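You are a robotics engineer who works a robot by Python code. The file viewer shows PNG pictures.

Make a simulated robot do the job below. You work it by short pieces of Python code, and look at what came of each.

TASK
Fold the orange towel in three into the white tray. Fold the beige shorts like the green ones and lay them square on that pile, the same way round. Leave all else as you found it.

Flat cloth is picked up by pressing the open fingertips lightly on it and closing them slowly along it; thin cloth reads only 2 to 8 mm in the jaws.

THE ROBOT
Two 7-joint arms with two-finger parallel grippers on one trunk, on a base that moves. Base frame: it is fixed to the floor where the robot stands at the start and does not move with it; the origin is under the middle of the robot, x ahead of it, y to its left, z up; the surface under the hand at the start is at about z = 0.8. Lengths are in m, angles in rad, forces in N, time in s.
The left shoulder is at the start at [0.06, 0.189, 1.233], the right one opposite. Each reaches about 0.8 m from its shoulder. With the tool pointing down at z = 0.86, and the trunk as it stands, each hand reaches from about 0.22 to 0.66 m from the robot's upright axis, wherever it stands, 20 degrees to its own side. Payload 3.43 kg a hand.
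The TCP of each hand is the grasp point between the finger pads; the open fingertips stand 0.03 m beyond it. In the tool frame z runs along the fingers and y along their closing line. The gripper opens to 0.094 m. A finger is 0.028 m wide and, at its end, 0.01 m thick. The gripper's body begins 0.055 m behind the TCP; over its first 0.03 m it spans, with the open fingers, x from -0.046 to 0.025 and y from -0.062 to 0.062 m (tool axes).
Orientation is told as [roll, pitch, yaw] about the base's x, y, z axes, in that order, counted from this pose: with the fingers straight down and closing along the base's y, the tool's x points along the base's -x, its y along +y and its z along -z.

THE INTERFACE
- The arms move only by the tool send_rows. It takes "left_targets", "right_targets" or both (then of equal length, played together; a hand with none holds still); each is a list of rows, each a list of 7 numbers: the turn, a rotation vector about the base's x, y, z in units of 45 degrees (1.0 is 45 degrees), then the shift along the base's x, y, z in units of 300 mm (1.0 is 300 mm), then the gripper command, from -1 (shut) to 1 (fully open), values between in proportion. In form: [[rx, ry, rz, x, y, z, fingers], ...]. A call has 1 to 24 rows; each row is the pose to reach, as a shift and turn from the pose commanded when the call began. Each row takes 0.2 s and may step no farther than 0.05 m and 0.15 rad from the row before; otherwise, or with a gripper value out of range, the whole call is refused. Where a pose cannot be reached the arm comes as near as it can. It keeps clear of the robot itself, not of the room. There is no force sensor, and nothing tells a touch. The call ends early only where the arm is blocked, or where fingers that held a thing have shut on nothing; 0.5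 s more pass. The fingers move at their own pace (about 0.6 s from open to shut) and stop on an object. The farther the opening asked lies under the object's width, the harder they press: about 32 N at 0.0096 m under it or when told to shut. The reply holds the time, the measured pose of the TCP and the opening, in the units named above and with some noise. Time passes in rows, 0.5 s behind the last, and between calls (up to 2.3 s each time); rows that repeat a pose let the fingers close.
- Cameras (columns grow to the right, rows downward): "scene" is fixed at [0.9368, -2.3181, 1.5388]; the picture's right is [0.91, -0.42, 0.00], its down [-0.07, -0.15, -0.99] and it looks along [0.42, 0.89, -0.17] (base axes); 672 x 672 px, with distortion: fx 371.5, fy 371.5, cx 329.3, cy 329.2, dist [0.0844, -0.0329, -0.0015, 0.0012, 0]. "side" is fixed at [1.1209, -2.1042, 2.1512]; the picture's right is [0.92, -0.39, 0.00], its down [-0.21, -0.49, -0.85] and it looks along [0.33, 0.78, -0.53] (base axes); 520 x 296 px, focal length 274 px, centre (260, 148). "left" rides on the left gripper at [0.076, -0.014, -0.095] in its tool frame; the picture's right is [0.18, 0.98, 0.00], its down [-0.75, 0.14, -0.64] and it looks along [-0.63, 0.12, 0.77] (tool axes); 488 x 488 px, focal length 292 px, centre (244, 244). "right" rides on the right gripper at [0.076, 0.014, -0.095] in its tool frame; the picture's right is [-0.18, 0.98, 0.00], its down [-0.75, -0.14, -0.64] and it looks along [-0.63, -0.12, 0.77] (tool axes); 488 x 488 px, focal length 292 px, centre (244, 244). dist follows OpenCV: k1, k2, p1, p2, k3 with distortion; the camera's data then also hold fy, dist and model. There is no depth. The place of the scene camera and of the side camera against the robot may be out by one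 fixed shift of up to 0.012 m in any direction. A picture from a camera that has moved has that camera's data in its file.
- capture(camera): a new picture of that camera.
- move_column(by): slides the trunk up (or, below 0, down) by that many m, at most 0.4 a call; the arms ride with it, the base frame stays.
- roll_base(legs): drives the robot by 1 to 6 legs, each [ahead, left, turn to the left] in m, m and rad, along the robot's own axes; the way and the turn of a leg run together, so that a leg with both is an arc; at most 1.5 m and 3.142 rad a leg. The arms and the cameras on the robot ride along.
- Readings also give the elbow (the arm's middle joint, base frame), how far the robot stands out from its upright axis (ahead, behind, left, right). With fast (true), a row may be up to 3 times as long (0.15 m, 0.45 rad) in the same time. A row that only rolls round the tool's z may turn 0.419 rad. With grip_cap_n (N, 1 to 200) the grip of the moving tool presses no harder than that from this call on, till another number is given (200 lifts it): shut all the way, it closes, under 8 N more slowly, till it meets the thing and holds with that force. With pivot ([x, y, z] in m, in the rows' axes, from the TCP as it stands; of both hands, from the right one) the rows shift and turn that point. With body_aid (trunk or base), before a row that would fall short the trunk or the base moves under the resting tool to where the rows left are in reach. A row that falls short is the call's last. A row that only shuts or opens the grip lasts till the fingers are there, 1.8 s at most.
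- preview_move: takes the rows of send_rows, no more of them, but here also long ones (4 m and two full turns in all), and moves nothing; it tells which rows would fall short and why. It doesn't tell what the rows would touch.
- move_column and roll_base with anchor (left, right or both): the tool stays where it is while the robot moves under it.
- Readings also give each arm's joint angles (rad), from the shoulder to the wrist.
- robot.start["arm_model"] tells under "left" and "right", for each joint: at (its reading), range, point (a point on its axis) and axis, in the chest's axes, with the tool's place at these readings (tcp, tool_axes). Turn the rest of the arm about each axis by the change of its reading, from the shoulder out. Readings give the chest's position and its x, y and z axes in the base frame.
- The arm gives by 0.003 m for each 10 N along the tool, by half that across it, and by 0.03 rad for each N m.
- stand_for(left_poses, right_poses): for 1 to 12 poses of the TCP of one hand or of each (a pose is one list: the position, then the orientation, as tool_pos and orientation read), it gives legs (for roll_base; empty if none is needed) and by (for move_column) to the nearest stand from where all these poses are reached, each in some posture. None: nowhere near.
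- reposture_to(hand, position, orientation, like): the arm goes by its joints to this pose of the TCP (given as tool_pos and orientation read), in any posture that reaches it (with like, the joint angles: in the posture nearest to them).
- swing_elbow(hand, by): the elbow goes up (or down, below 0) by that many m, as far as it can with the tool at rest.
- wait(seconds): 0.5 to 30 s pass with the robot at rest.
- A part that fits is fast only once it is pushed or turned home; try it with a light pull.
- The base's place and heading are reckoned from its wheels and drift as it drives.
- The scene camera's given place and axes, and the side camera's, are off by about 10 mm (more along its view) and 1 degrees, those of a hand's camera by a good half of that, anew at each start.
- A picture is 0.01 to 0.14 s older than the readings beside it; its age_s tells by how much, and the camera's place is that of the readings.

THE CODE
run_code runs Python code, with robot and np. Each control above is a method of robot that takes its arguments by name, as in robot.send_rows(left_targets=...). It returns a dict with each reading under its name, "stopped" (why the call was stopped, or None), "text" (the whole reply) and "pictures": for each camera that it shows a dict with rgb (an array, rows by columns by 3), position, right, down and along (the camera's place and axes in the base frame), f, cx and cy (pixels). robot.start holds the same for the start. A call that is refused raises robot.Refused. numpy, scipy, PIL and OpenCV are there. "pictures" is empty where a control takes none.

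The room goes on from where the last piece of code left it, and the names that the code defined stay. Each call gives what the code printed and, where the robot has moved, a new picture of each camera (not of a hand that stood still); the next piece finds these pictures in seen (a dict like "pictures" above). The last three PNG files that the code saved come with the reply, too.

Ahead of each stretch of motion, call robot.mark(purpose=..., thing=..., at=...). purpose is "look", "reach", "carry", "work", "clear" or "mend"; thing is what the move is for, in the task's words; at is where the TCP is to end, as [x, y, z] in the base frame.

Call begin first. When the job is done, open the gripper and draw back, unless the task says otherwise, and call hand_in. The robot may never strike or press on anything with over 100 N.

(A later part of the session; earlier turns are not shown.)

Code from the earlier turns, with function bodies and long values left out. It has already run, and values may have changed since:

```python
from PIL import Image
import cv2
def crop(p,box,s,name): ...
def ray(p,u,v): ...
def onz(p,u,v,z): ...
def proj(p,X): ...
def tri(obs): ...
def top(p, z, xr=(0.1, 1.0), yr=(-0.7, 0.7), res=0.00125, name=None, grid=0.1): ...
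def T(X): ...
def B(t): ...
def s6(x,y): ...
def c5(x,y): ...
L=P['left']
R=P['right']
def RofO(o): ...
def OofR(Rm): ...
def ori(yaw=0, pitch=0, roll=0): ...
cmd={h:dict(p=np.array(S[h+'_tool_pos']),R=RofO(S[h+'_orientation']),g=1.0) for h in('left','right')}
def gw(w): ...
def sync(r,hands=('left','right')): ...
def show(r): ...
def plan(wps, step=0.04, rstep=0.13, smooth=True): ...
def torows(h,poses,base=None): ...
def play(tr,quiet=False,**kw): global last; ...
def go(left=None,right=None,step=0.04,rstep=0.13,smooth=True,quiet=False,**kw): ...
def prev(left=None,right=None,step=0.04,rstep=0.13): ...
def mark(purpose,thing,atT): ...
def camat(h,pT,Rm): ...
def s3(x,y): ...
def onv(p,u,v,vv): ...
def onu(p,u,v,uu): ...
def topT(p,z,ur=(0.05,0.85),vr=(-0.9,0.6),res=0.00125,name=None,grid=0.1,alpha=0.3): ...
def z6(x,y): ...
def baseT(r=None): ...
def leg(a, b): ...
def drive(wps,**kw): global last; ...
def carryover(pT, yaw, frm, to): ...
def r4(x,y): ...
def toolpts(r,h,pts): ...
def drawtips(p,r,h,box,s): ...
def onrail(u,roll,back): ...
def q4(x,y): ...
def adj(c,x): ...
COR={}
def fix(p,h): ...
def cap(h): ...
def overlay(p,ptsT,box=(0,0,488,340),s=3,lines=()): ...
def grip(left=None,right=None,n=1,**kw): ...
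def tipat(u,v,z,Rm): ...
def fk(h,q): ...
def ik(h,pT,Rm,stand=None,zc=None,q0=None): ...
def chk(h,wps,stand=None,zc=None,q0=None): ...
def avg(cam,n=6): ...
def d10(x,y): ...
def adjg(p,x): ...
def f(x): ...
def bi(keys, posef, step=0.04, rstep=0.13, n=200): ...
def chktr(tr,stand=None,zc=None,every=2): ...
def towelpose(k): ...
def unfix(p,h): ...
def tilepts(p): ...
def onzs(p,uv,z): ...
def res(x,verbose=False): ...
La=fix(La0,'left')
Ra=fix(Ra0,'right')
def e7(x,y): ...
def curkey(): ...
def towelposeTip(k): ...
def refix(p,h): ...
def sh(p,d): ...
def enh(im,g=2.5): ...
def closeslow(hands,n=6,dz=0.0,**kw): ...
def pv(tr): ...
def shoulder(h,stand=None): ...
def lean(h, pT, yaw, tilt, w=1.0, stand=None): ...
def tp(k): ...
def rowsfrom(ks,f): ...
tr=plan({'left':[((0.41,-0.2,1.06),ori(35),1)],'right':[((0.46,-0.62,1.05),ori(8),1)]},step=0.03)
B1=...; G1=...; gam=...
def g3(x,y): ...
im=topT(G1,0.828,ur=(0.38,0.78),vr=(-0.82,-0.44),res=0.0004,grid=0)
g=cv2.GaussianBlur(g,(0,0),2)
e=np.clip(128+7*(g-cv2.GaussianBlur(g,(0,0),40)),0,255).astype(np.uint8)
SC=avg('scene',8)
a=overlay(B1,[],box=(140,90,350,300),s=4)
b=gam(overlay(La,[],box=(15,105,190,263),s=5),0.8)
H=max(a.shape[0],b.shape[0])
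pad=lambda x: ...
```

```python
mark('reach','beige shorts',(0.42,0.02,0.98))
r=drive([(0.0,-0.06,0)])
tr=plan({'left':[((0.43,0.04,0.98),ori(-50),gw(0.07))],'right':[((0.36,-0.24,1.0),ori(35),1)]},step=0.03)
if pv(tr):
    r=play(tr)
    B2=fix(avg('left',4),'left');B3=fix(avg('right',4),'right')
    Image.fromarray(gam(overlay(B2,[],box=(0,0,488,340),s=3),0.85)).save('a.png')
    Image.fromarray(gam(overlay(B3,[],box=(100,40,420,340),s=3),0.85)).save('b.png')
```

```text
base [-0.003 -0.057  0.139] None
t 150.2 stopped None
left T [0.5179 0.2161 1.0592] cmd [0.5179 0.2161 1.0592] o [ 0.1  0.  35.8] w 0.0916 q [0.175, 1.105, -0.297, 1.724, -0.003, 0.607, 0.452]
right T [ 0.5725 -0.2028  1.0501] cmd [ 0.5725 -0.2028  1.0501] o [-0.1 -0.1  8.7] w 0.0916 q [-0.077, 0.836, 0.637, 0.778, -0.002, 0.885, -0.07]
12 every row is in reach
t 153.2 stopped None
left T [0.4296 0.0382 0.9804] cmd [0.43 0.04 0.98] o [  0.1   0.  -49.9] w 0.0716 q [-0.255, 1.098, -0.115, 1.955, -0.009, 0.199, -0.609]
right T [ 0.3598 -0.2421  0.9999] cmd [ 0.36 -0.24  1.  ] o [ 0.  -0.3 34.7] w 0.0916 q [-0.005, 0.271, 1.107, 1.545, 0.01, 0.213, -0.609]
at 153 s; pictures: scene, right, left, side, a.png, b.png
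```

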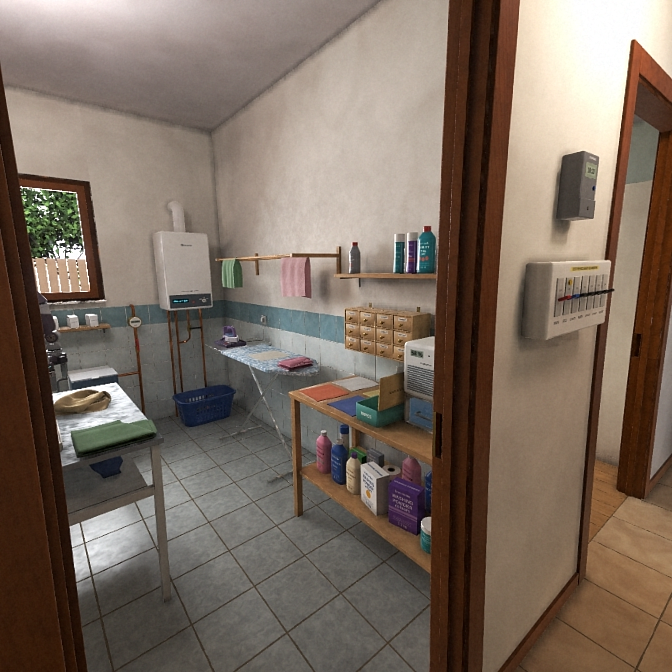

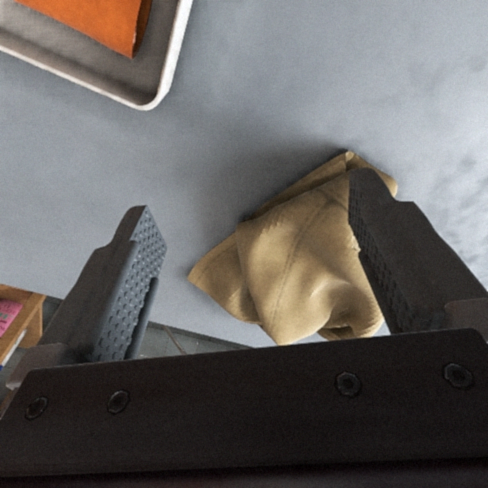

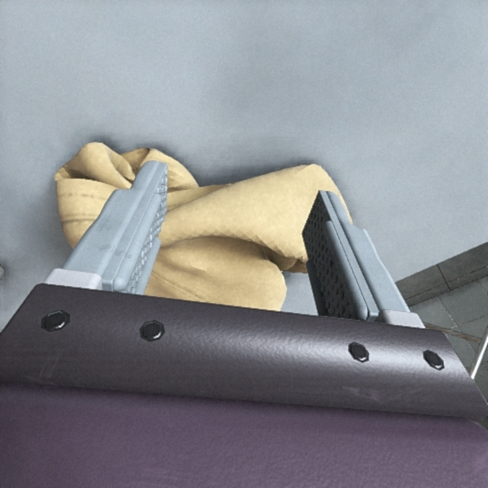

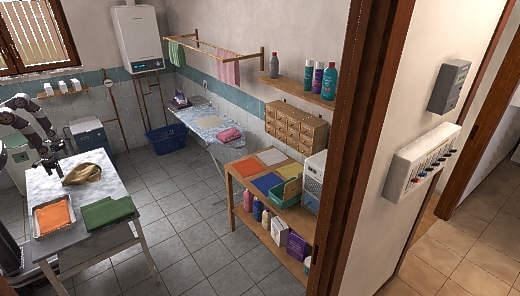

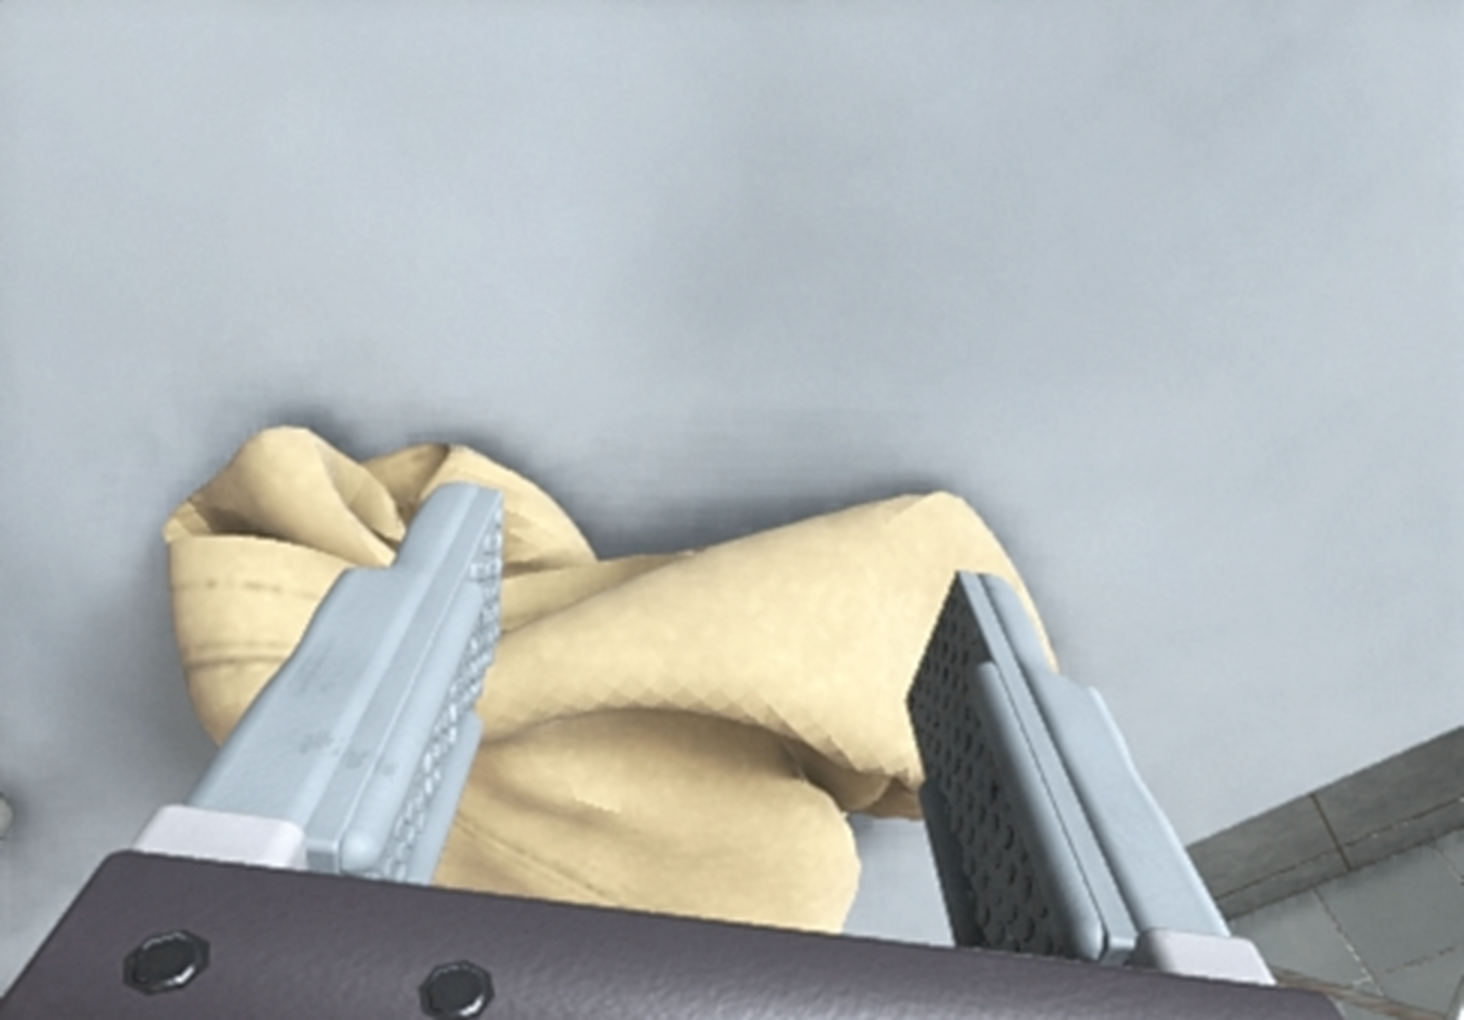

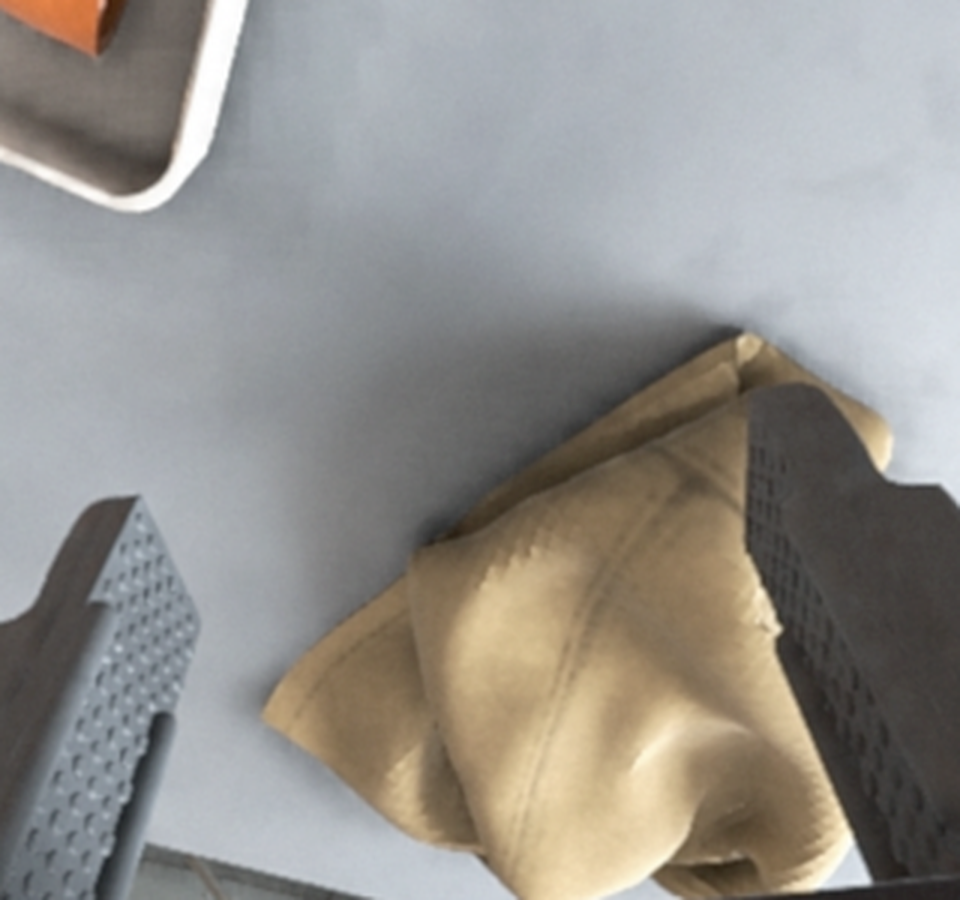

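```python
Rs=sh(fix(R,'right'),[-0.003,-0.016,0]);Ls=sh(fix(L,'left'),[-0.003,-0.016,0])
for n,obs in[('junction',[(B1,291,129),(B3,330,201),(La,156,188),(Rs,301,191)]),('leg corner',[(B1,311,101),(B3,349,152),(La,178,187),(Rs,294,136)]),('crotch',[(B1,197,282),(La,31,207)]),('hem corner',[(B3,187,278),(La,38,118),(Rs,290,307)]),('stand-up',[(B1,329,182),(B2,150,148),(Rs,407,136),(Ls,100,28)])]:
    X,e=tri(obs);print(n,T(X).round(3),np.abs(e).max())
ims=[gam(topT(p,0.86,ur=(0.32,0.52),vr=(-0.22,0.02),res=0.0004,grid=0.02,alpha=0.15),0.85) for p in(B1,B2,B3,Rs,Ls,La)]
Image.fromarray(np.vstack([np.hstack(ims[:3]),np.hstack(ims[3:])])).save('a.png')
```

```text
junction [ 0.39  -0.145  0.844] 4.7
leg corner [ 0.356 -0.135  0.801] 2.9
crotch [ 0.622 -0.072  0.858] 1.6
hem corner [ 0.6   -0.226  0.801] 0.6
stand-up [ 0.397 -0.043  0.811] 3.2
at 153 s; pictures: a.png
```

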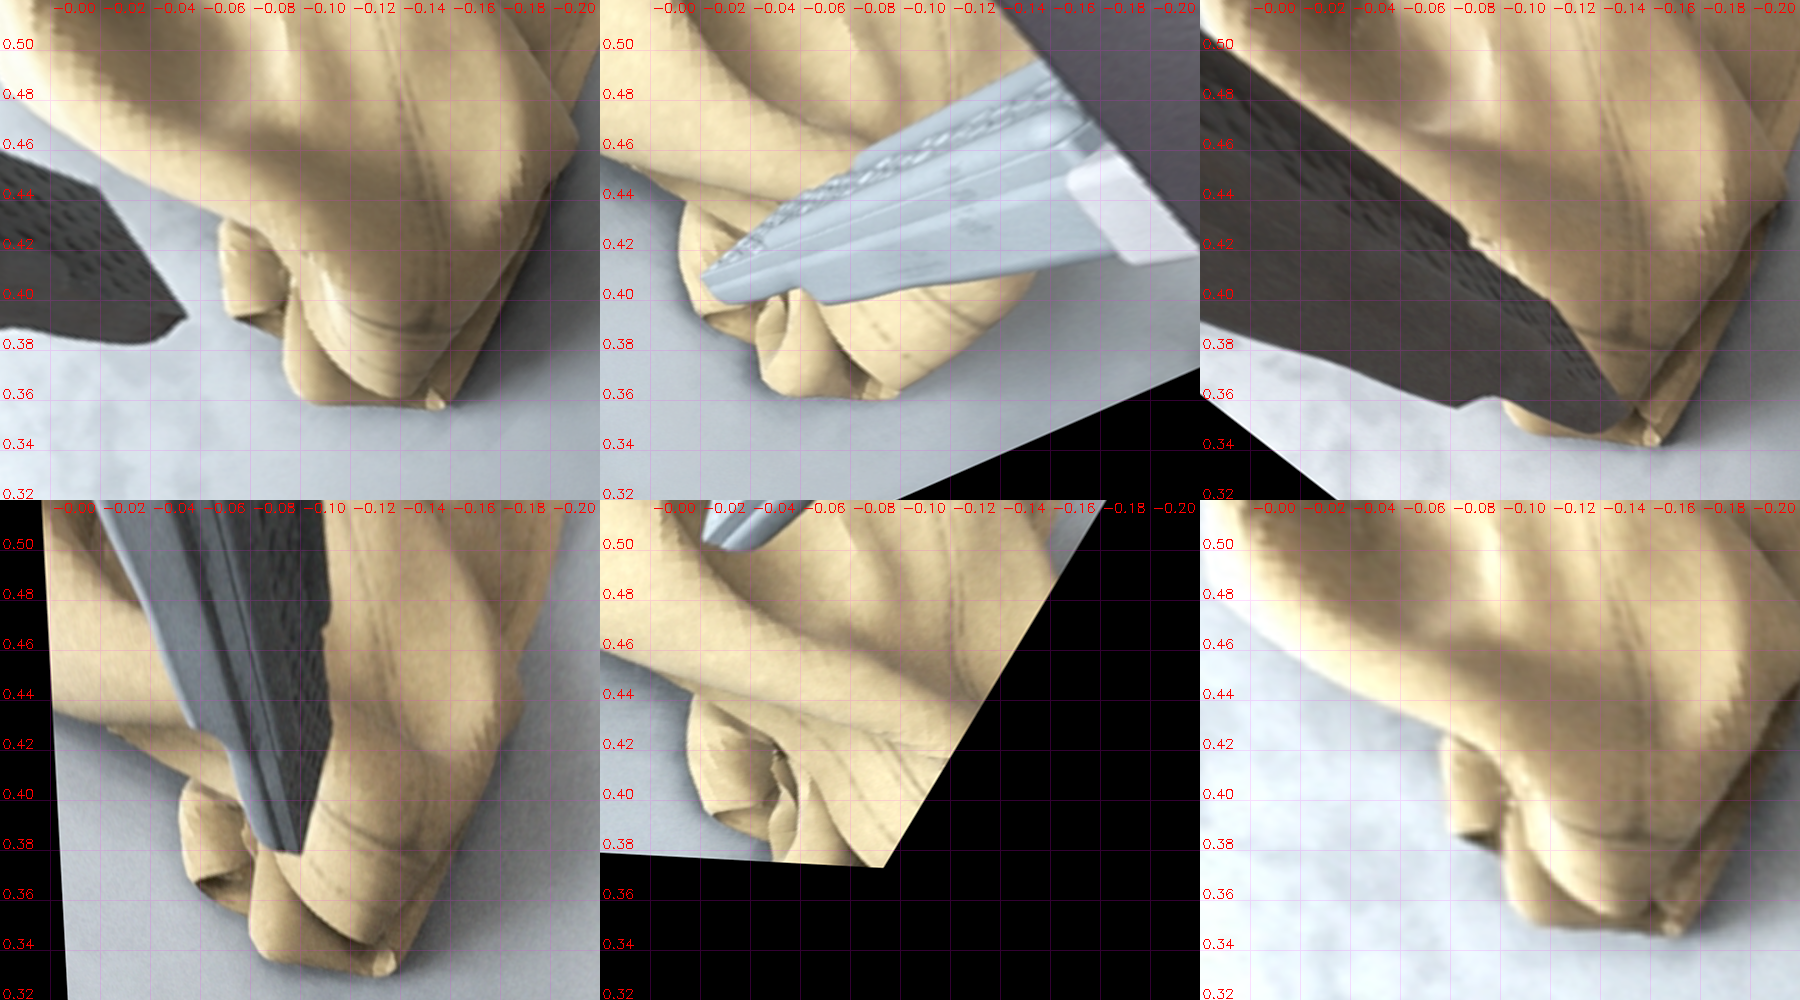

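```python
mark('reach','beige shorts',(0.383,-0.122,0.858))
tr=plan({'left':[((0.40,0.17,1.05),ori(-75,25),gw(0.07))],'right':[((0.381,-0.122,0.895),ori(0),gw(0.055))]},step=0.03)
if pv(tr):
    r=play(tr)
    B4=fix(avg('right',4),'right');B5=fix(avg('left',3),'left')
    Image.fromarray(gam(overlay(B4,[(0.381,-0.122+d,0.828) for d in(-0.027,0,0.027)],box=(80,20,420,340),s=4),0.8)).save('a.png')
```

```text
6 every row is in reach
t 155.0 stopped None
left T [0.3999 0.1689 1.0511] cmd [0.4  0.17 1.05] o [  0.  -25.2 -75. ] w 0.0716 q [0.36, 0.592, 0.463, 1.859, 1.045, 0.511, -2.665]
right T [ 0.3806 -0.1227  0.8945] cmd [ 0.381 -0.122  0.895] o [ 0.3  0.  -0.2] w 0.0548 q [-0.358, 0.763, 1.026, 1.166, 0.021, 0.183, 0.342]
at 155 s; pictures: scene, right, left, side, a.png
```

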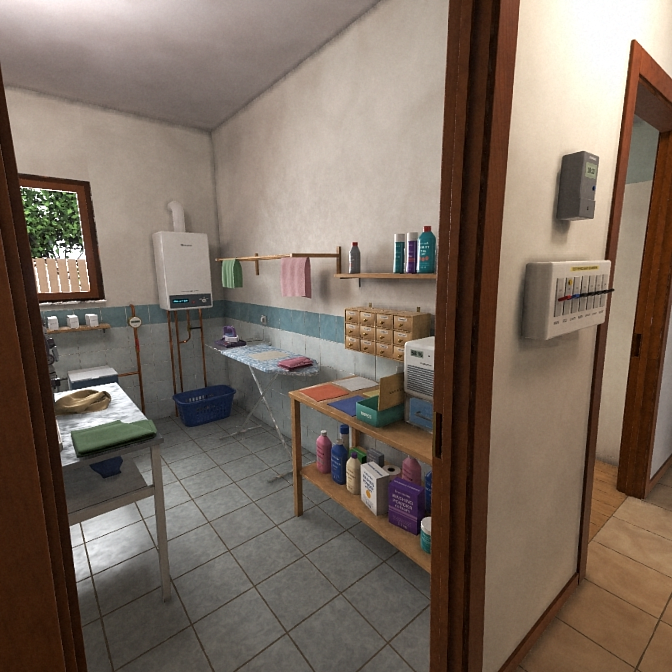

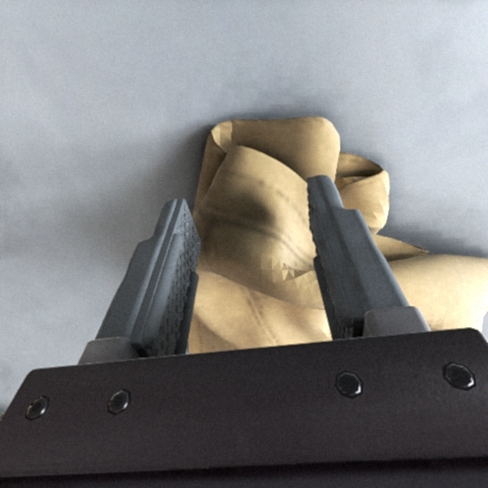

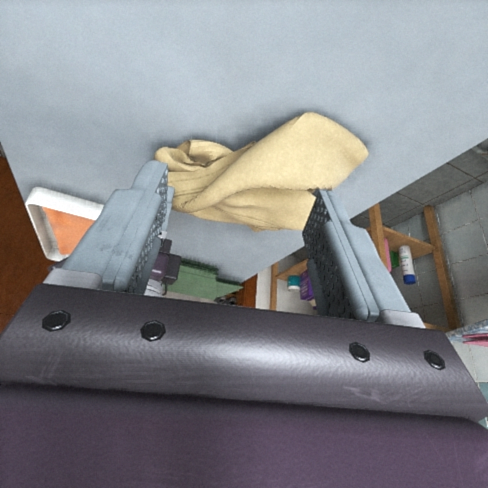

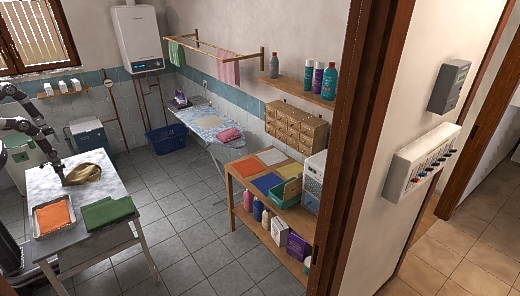

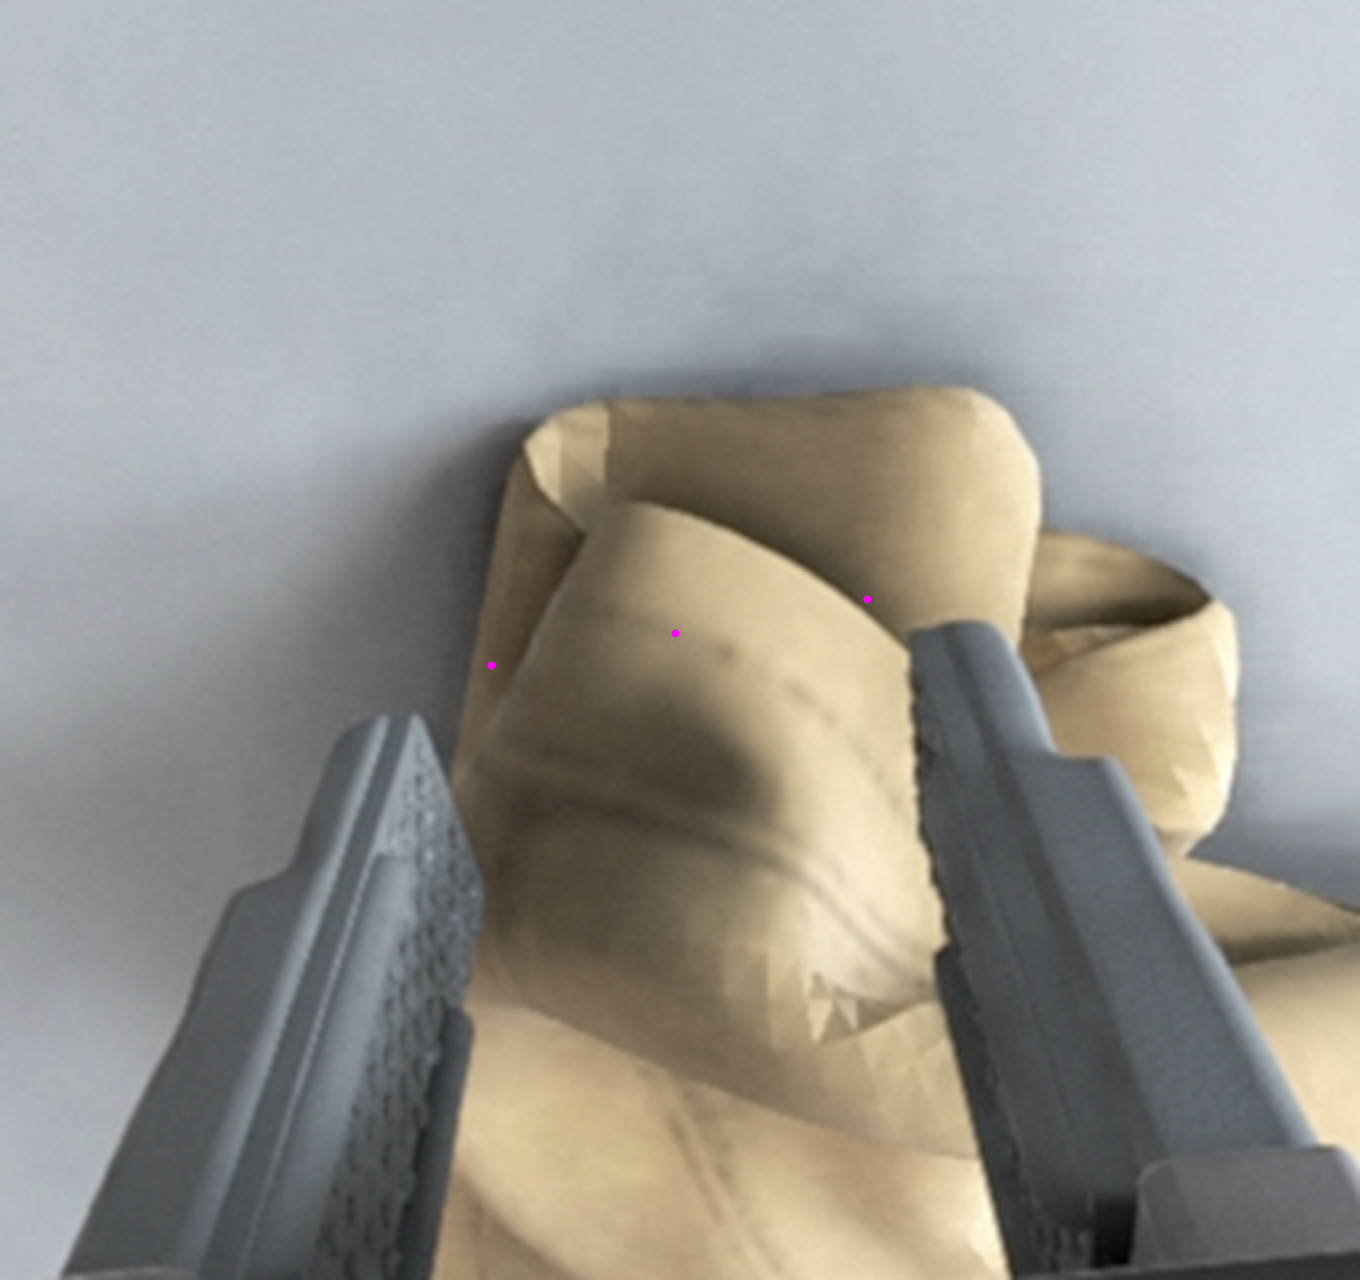

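```python
r=go(right=[((0.386,-0.126,0.855),ori(0))],step=0.02,quiet=True)
def closemove(hands,n=4,dz=-0.0006,**kw):
    # close over n rows with a trace of motion, so that the rows keep their 0.2 s
    tr={h:[(cmd[h]['p']+[0,0,dz*(1 if i%2==0 else -1)*(i<n-1)],cmd[h]['R'],g) for i,g in enumerate(np.linspace(cmd[h]['g'],-1,n+1)[1:])] for h in hands}
    return play(tr,**kw)
r=closemove(['right'],n=4)
mark('work','beige shorts',(0.40,-0.08,1.2))
r=go(right=[((0.39,-0.122,0.92),),((0.41,-0.10,1.02),)],step=[0.02,0.03])
B4=cap('right');B5=cap('left')
Image.fromarray(np.hstack([gam(overlay(B4,[],box=(60,0,440,340),s=2),0.8),overlay(B5,[],box=(60,0,440,340),s=2)])).save('a.png')
```

```text
t 163.4 stopped None
left T [0.3996 0.1698 1.0505] cmd [0.4  0.17 1.05] o [  0.  -25.1 -75. ] w 0.0716 q [0.36, 0.593, 0.463, 1.857, 1.047, 0.51, -2.667]
right T [ 0.3853 -0.1273  0.8545] cmd [ 0.386 -0.126  0.855] o [-0.2 -0.2 -0.1] w 0.0084 q [-0.344, 0.93, 0.99, 1.052, -0.021, 0.164, 0.37]
t 165.3 stopped None
left T [0.3995 0.1698 1.0505] cmd [0.4  0.17 1.05] o [  0.  -25.1 -75. ] w 0.0716 q [0.36, 0.593, 0.463, 1.857, 1.045, 0.51, -2.665]
right T [ 0.4088 -0.1007  1.02  ] cmd [ 0.41 -0.1   1.02] o [-0.2 -0.2 -0.1] w 0.0081 q [-0.389, 0.443, 0.911, 1.353, -0.01, 0.431, 0.403]
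at 166 s; pictures: scene, right, side, a.png
```

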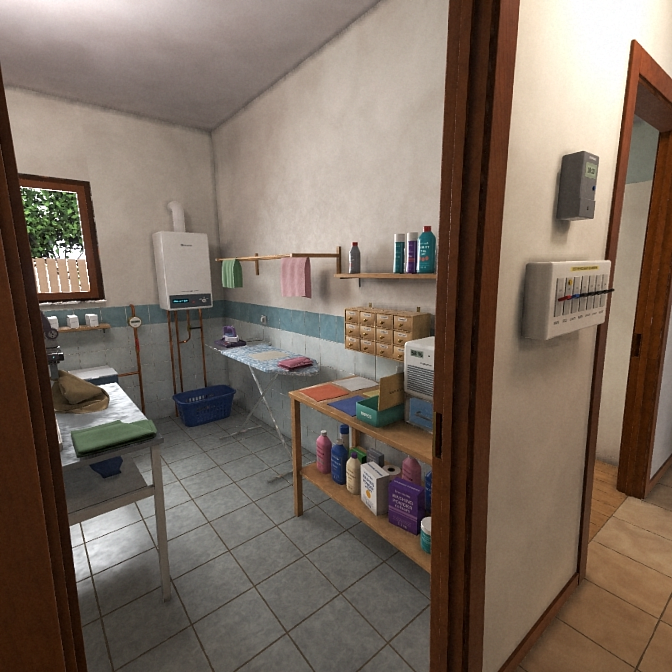

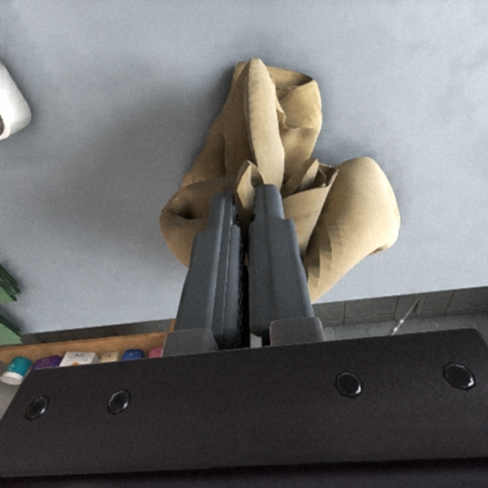

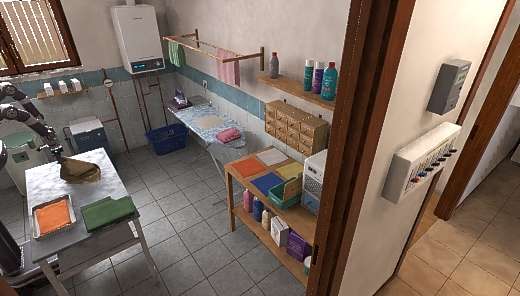

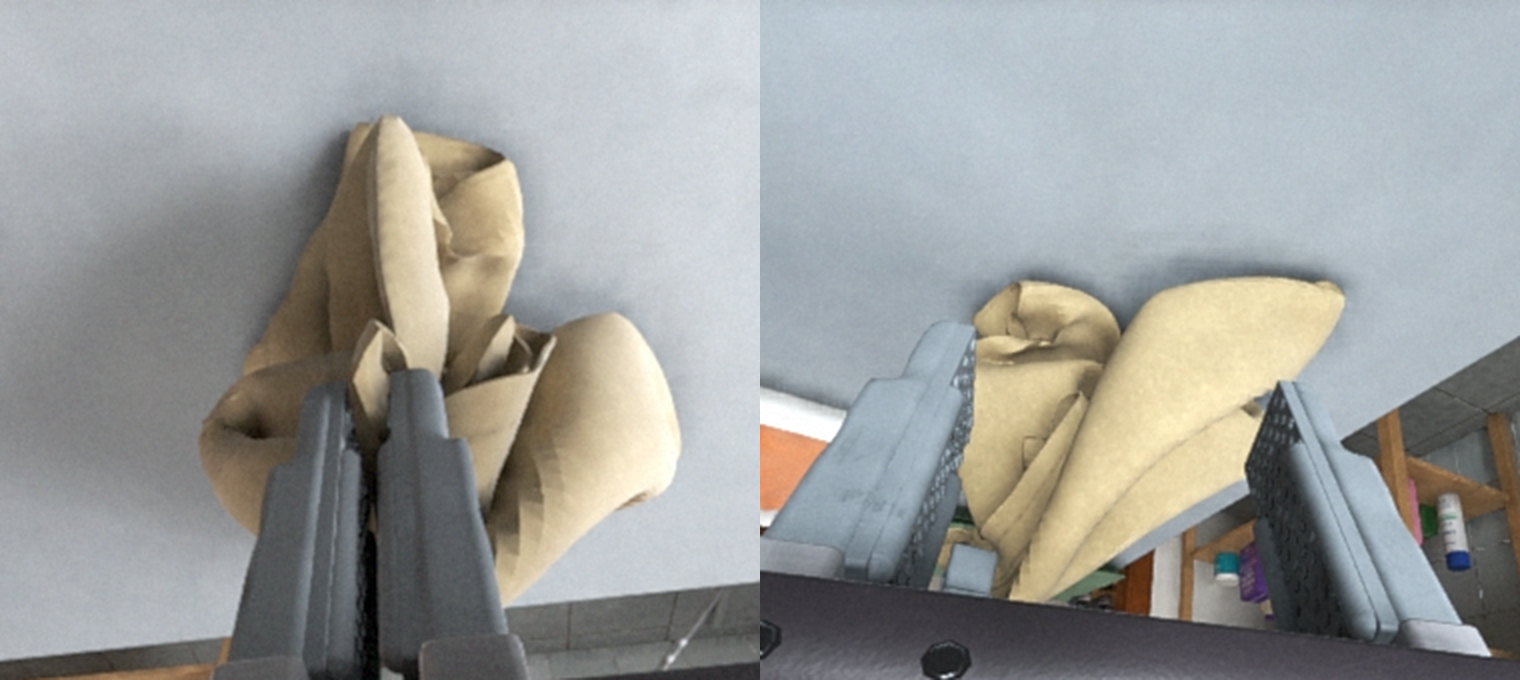

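```python
mark('work','beige shorts',(0.42,-0.08,1.25))
tr=plan({'right':[((0.42,-0.08,1.25),)]},step=0.04)
if pv(tr):
    r=play(tr)
    B4=cap('right');B5=cap('left');SD5=adjg(avg('side',2),COR['side']);SC=avg('scene',2)
    Image.fromarray(np.hstack([gam(overlay(B4,[],box=(130,20,370,300),s=3),0.8),overlay(B5,[],box=(100,60,400,340),s=3)])).save('a.png')
    Image.fromarray(np.hstack([gam(overlay(SD5,[],box=(20,100,120,200),s=8),0.7),gam(overlay(SC,[],box=(30,320,130,420),s=8),0.7)])).save('b.png')
```

```text
6 every row is in reach
t 168.1 stopped None
left T [0.3998 0.1697 1.0504] cmd [0.4  0.17 1.05] o [  0.  -25.1 -75. ] w 0.0716 q [0.36, 0.593, 0.463, 1.857, 1.045, 0.51, -2.665]
right T [ 0.42   -0.0816  1.249 ] cmd [ 0.42 -0.08  1.25] o [-0.2  0.  -0.1] w 0.0081 q [-0.424, 0.168, 0.475, 1.518, -0.003, 0.983, 0.429]
at 171 s; pictures: scene, right, side, a.png, b.png
```

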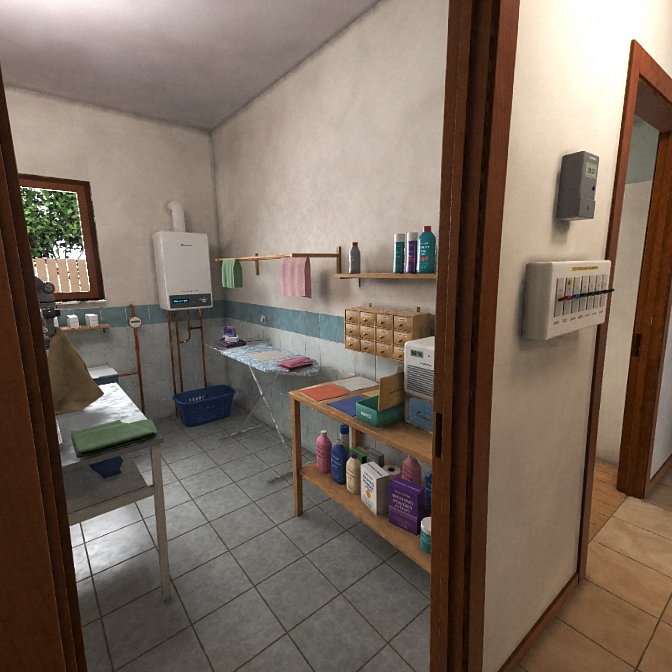

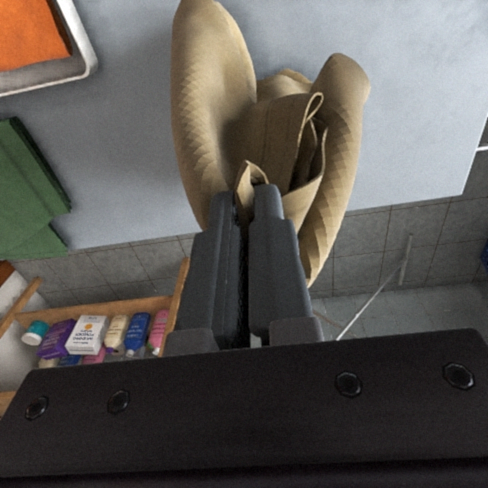

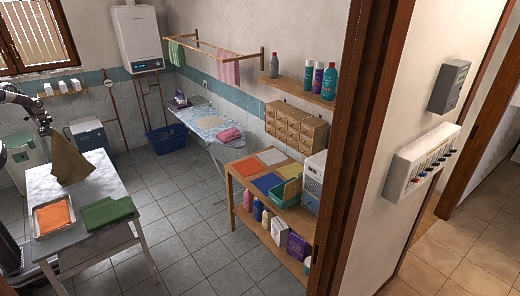

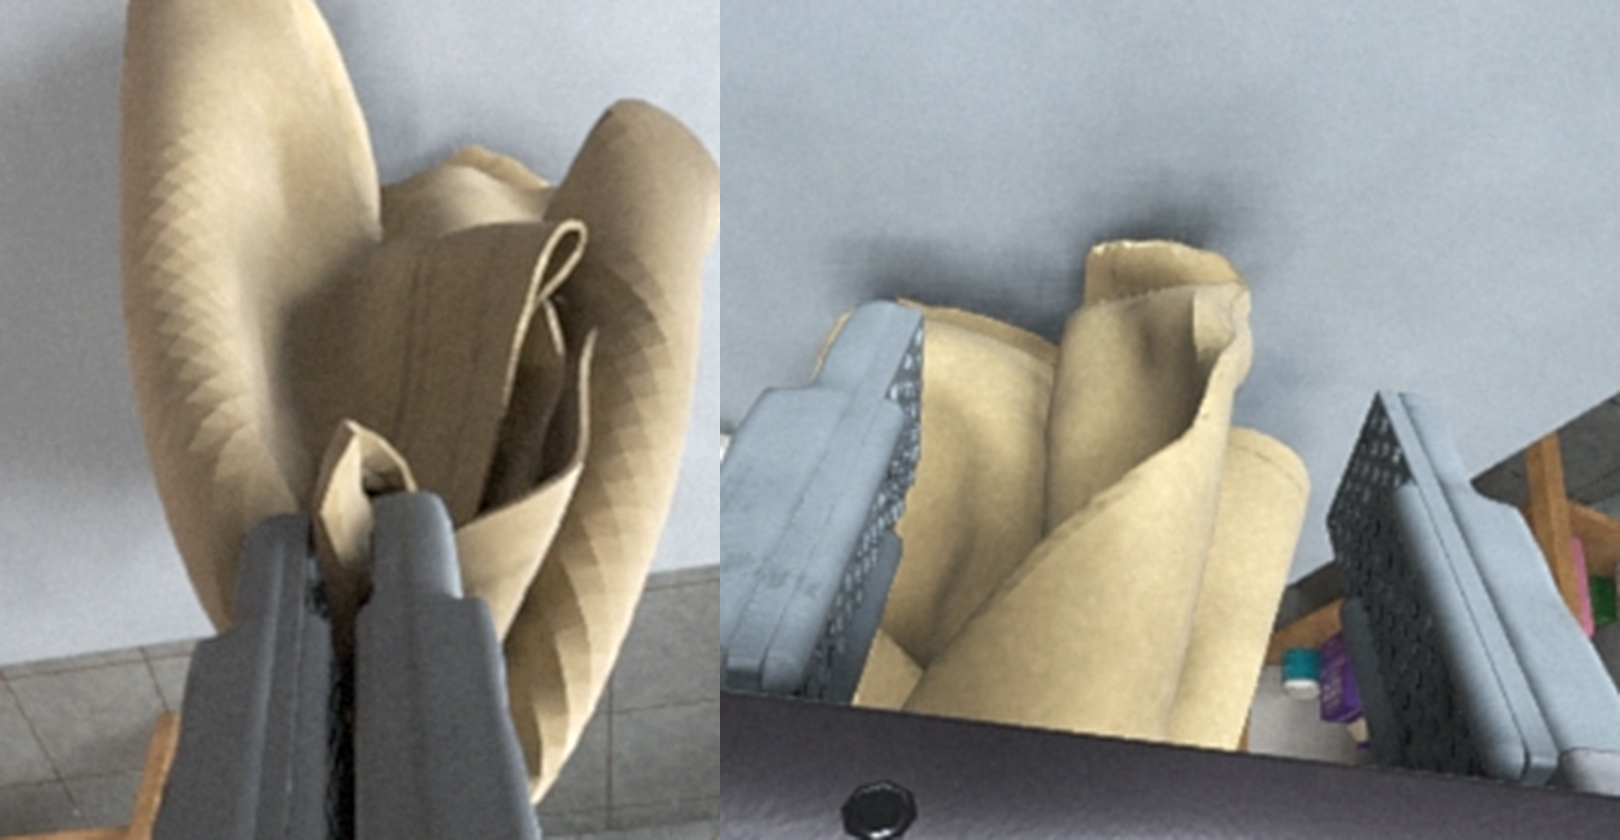

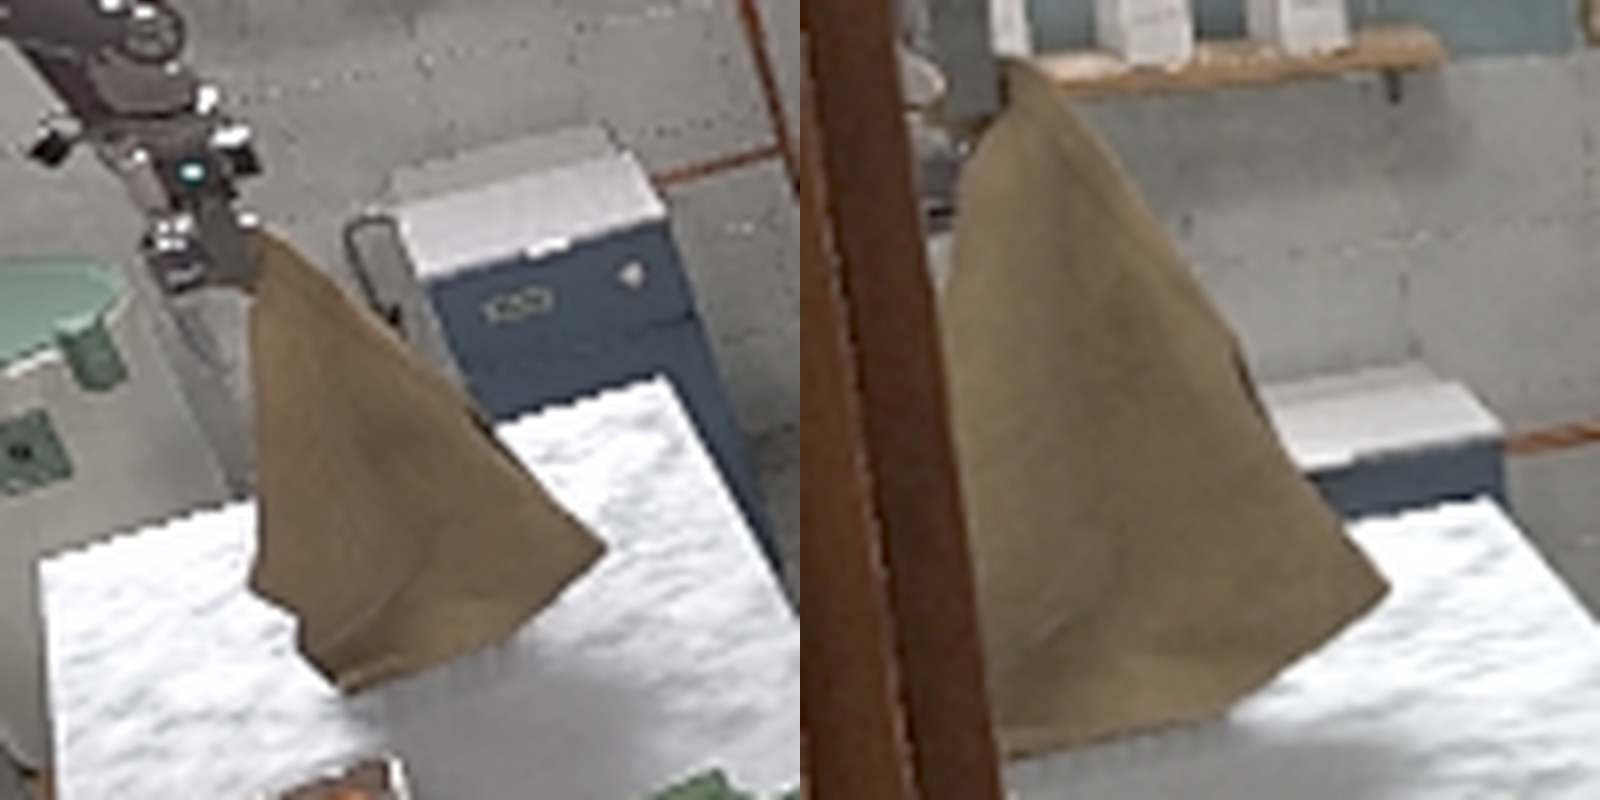

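```python
mark('work','beige shorts',(0.60,-0.385,0.88))
tr=plan({'right':[((0.49,-0.19,1.14),ori(-30)),((0.565,-0.315,0.98),ori(-55)),((0.595,-0.38,0.885),ori(-55))]},step=0.03)
if pv(tr):
    r=play(tr)
    B4=cap('right');B5=cap('left');SD5=adjg(avg('side',2),COR['side'])
    Image.fromarray(np.hstack([gam(overlay(B4,[],box=(60,0,440,300),s=2),0.8),overlay(B5,[],box=(100,100,400,300),s=3)])).save('a.png')
    Image.fromarray(gam(overlay(SD5,[],box=(40,140,140,220),s=8),0.7)).save('b.png')
```

```text
17 every row is in reach
t 175.2 stopped None
left T [0.3997 0.1691 1.0507] cmd [0.4  0.17 1.05] o [  0.  -25.1 -75. ] w 0.0716 q [0.36, 0.583, 0.475, 1.854, 1.042, 0.511, -2.662]
right T [ 0.5927 -0.3826  0.8848] cmd [ 0.595 -0.38   0.885] o [  0.1  -0.4 -54.9] w 0.0078 q [0.255, 1.84, -0.178, 0.536, -0.002, 0.937, 0.707]
at 175 s; pictures: scene, right, side, a.png, b.png
```

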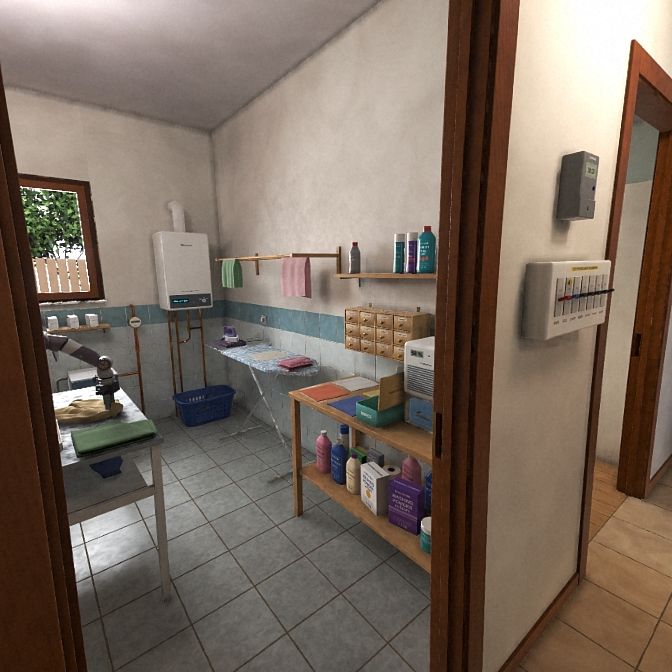

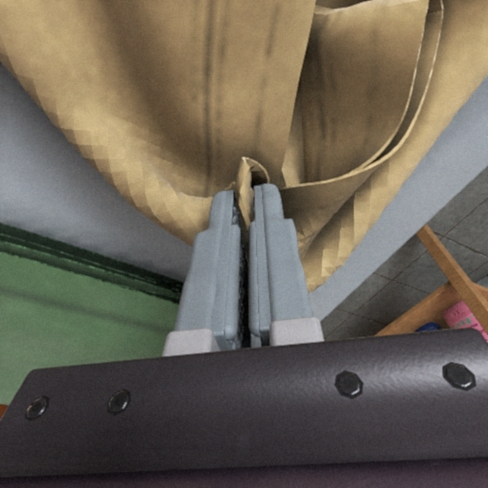

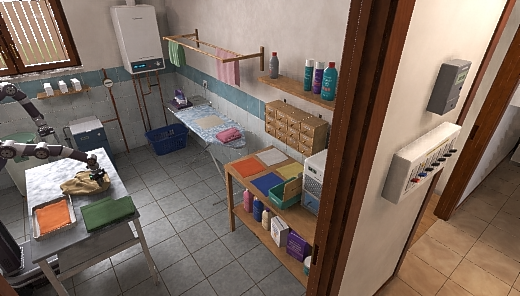

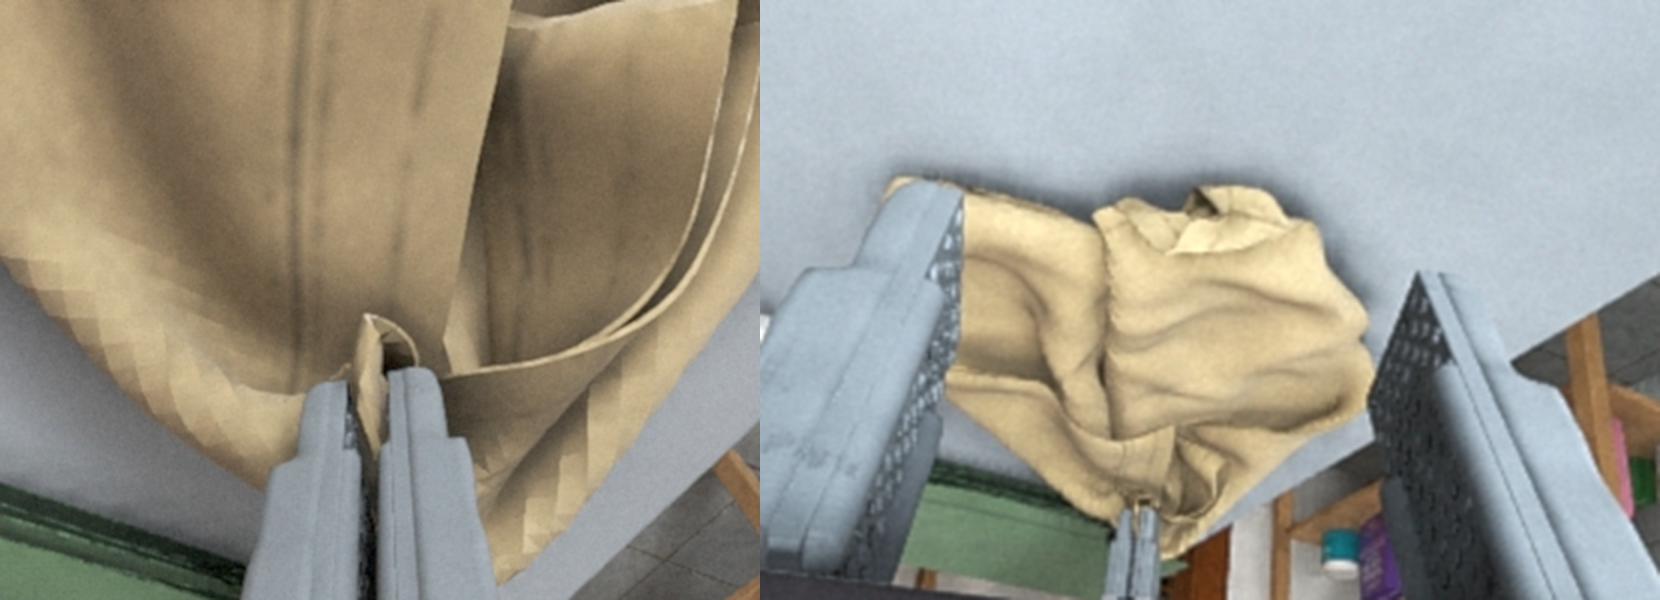

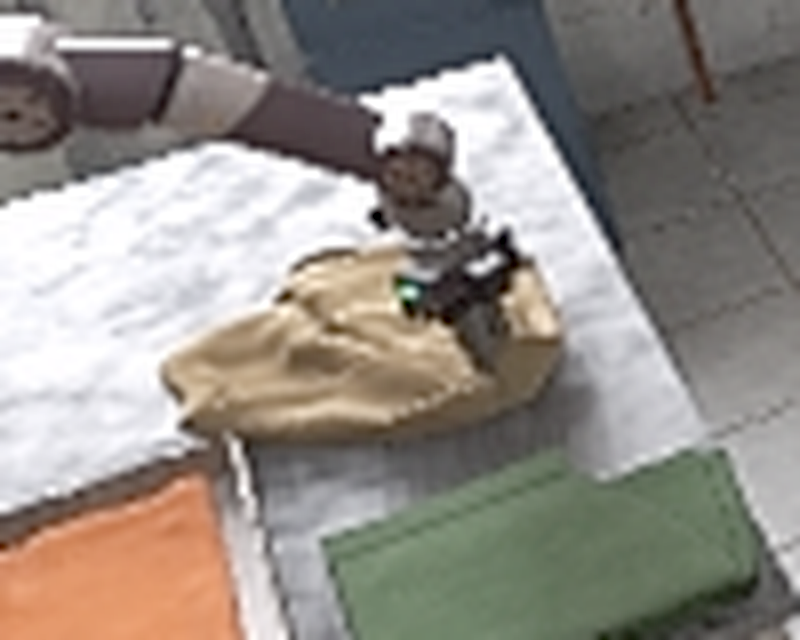

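```python
mark('reach','beige shorts',(0.53,-0.22,0.97))
r=grip(right=gw(0.05),quiet=True)
tr=plan({'right':[((0.585,-0.365,0.93),ori(-55)),((0.54,-0.27,0.975),ori(-50),1),((0.50,-0.20,0.99),ori(-45),1)]},step=0.03)
if pv(tr):
    r=play(tr)
    B6=fix(avg('right',4),'right');B7=fix(avg('left',4),'left')
    Image.fromarray(gam(overlay(B6,[],box=(0,0,488,340),s=3),0.8)).save('a.png')
    Image.fromarray(overlay(B7,[],box=(150,150,330,300),s=6)).save('b.png')
```

```text
9 every row is in reach
t 179.8 stopped None
left T [0.3996 0.1694 1.0502] cmd [0.4  0.17 1.05] o [  0.  -25.1 -75. ] w 0.0716 q [0.36, 0.583, 0.475, 1.852, 1.04, 0.511, -2.66]
right T [ 0.4995 -0.2008  0.9894] cmd [ 0.5  -0.2   0.99] o [ -0.2  -0.3 -45.2] w 0.094 q [-0.099, 1.018, 0.147, 1.543, -0.016, 0.431, 0.904]
at 180 s; pictures: scene, right, side, a.png, b.png
```

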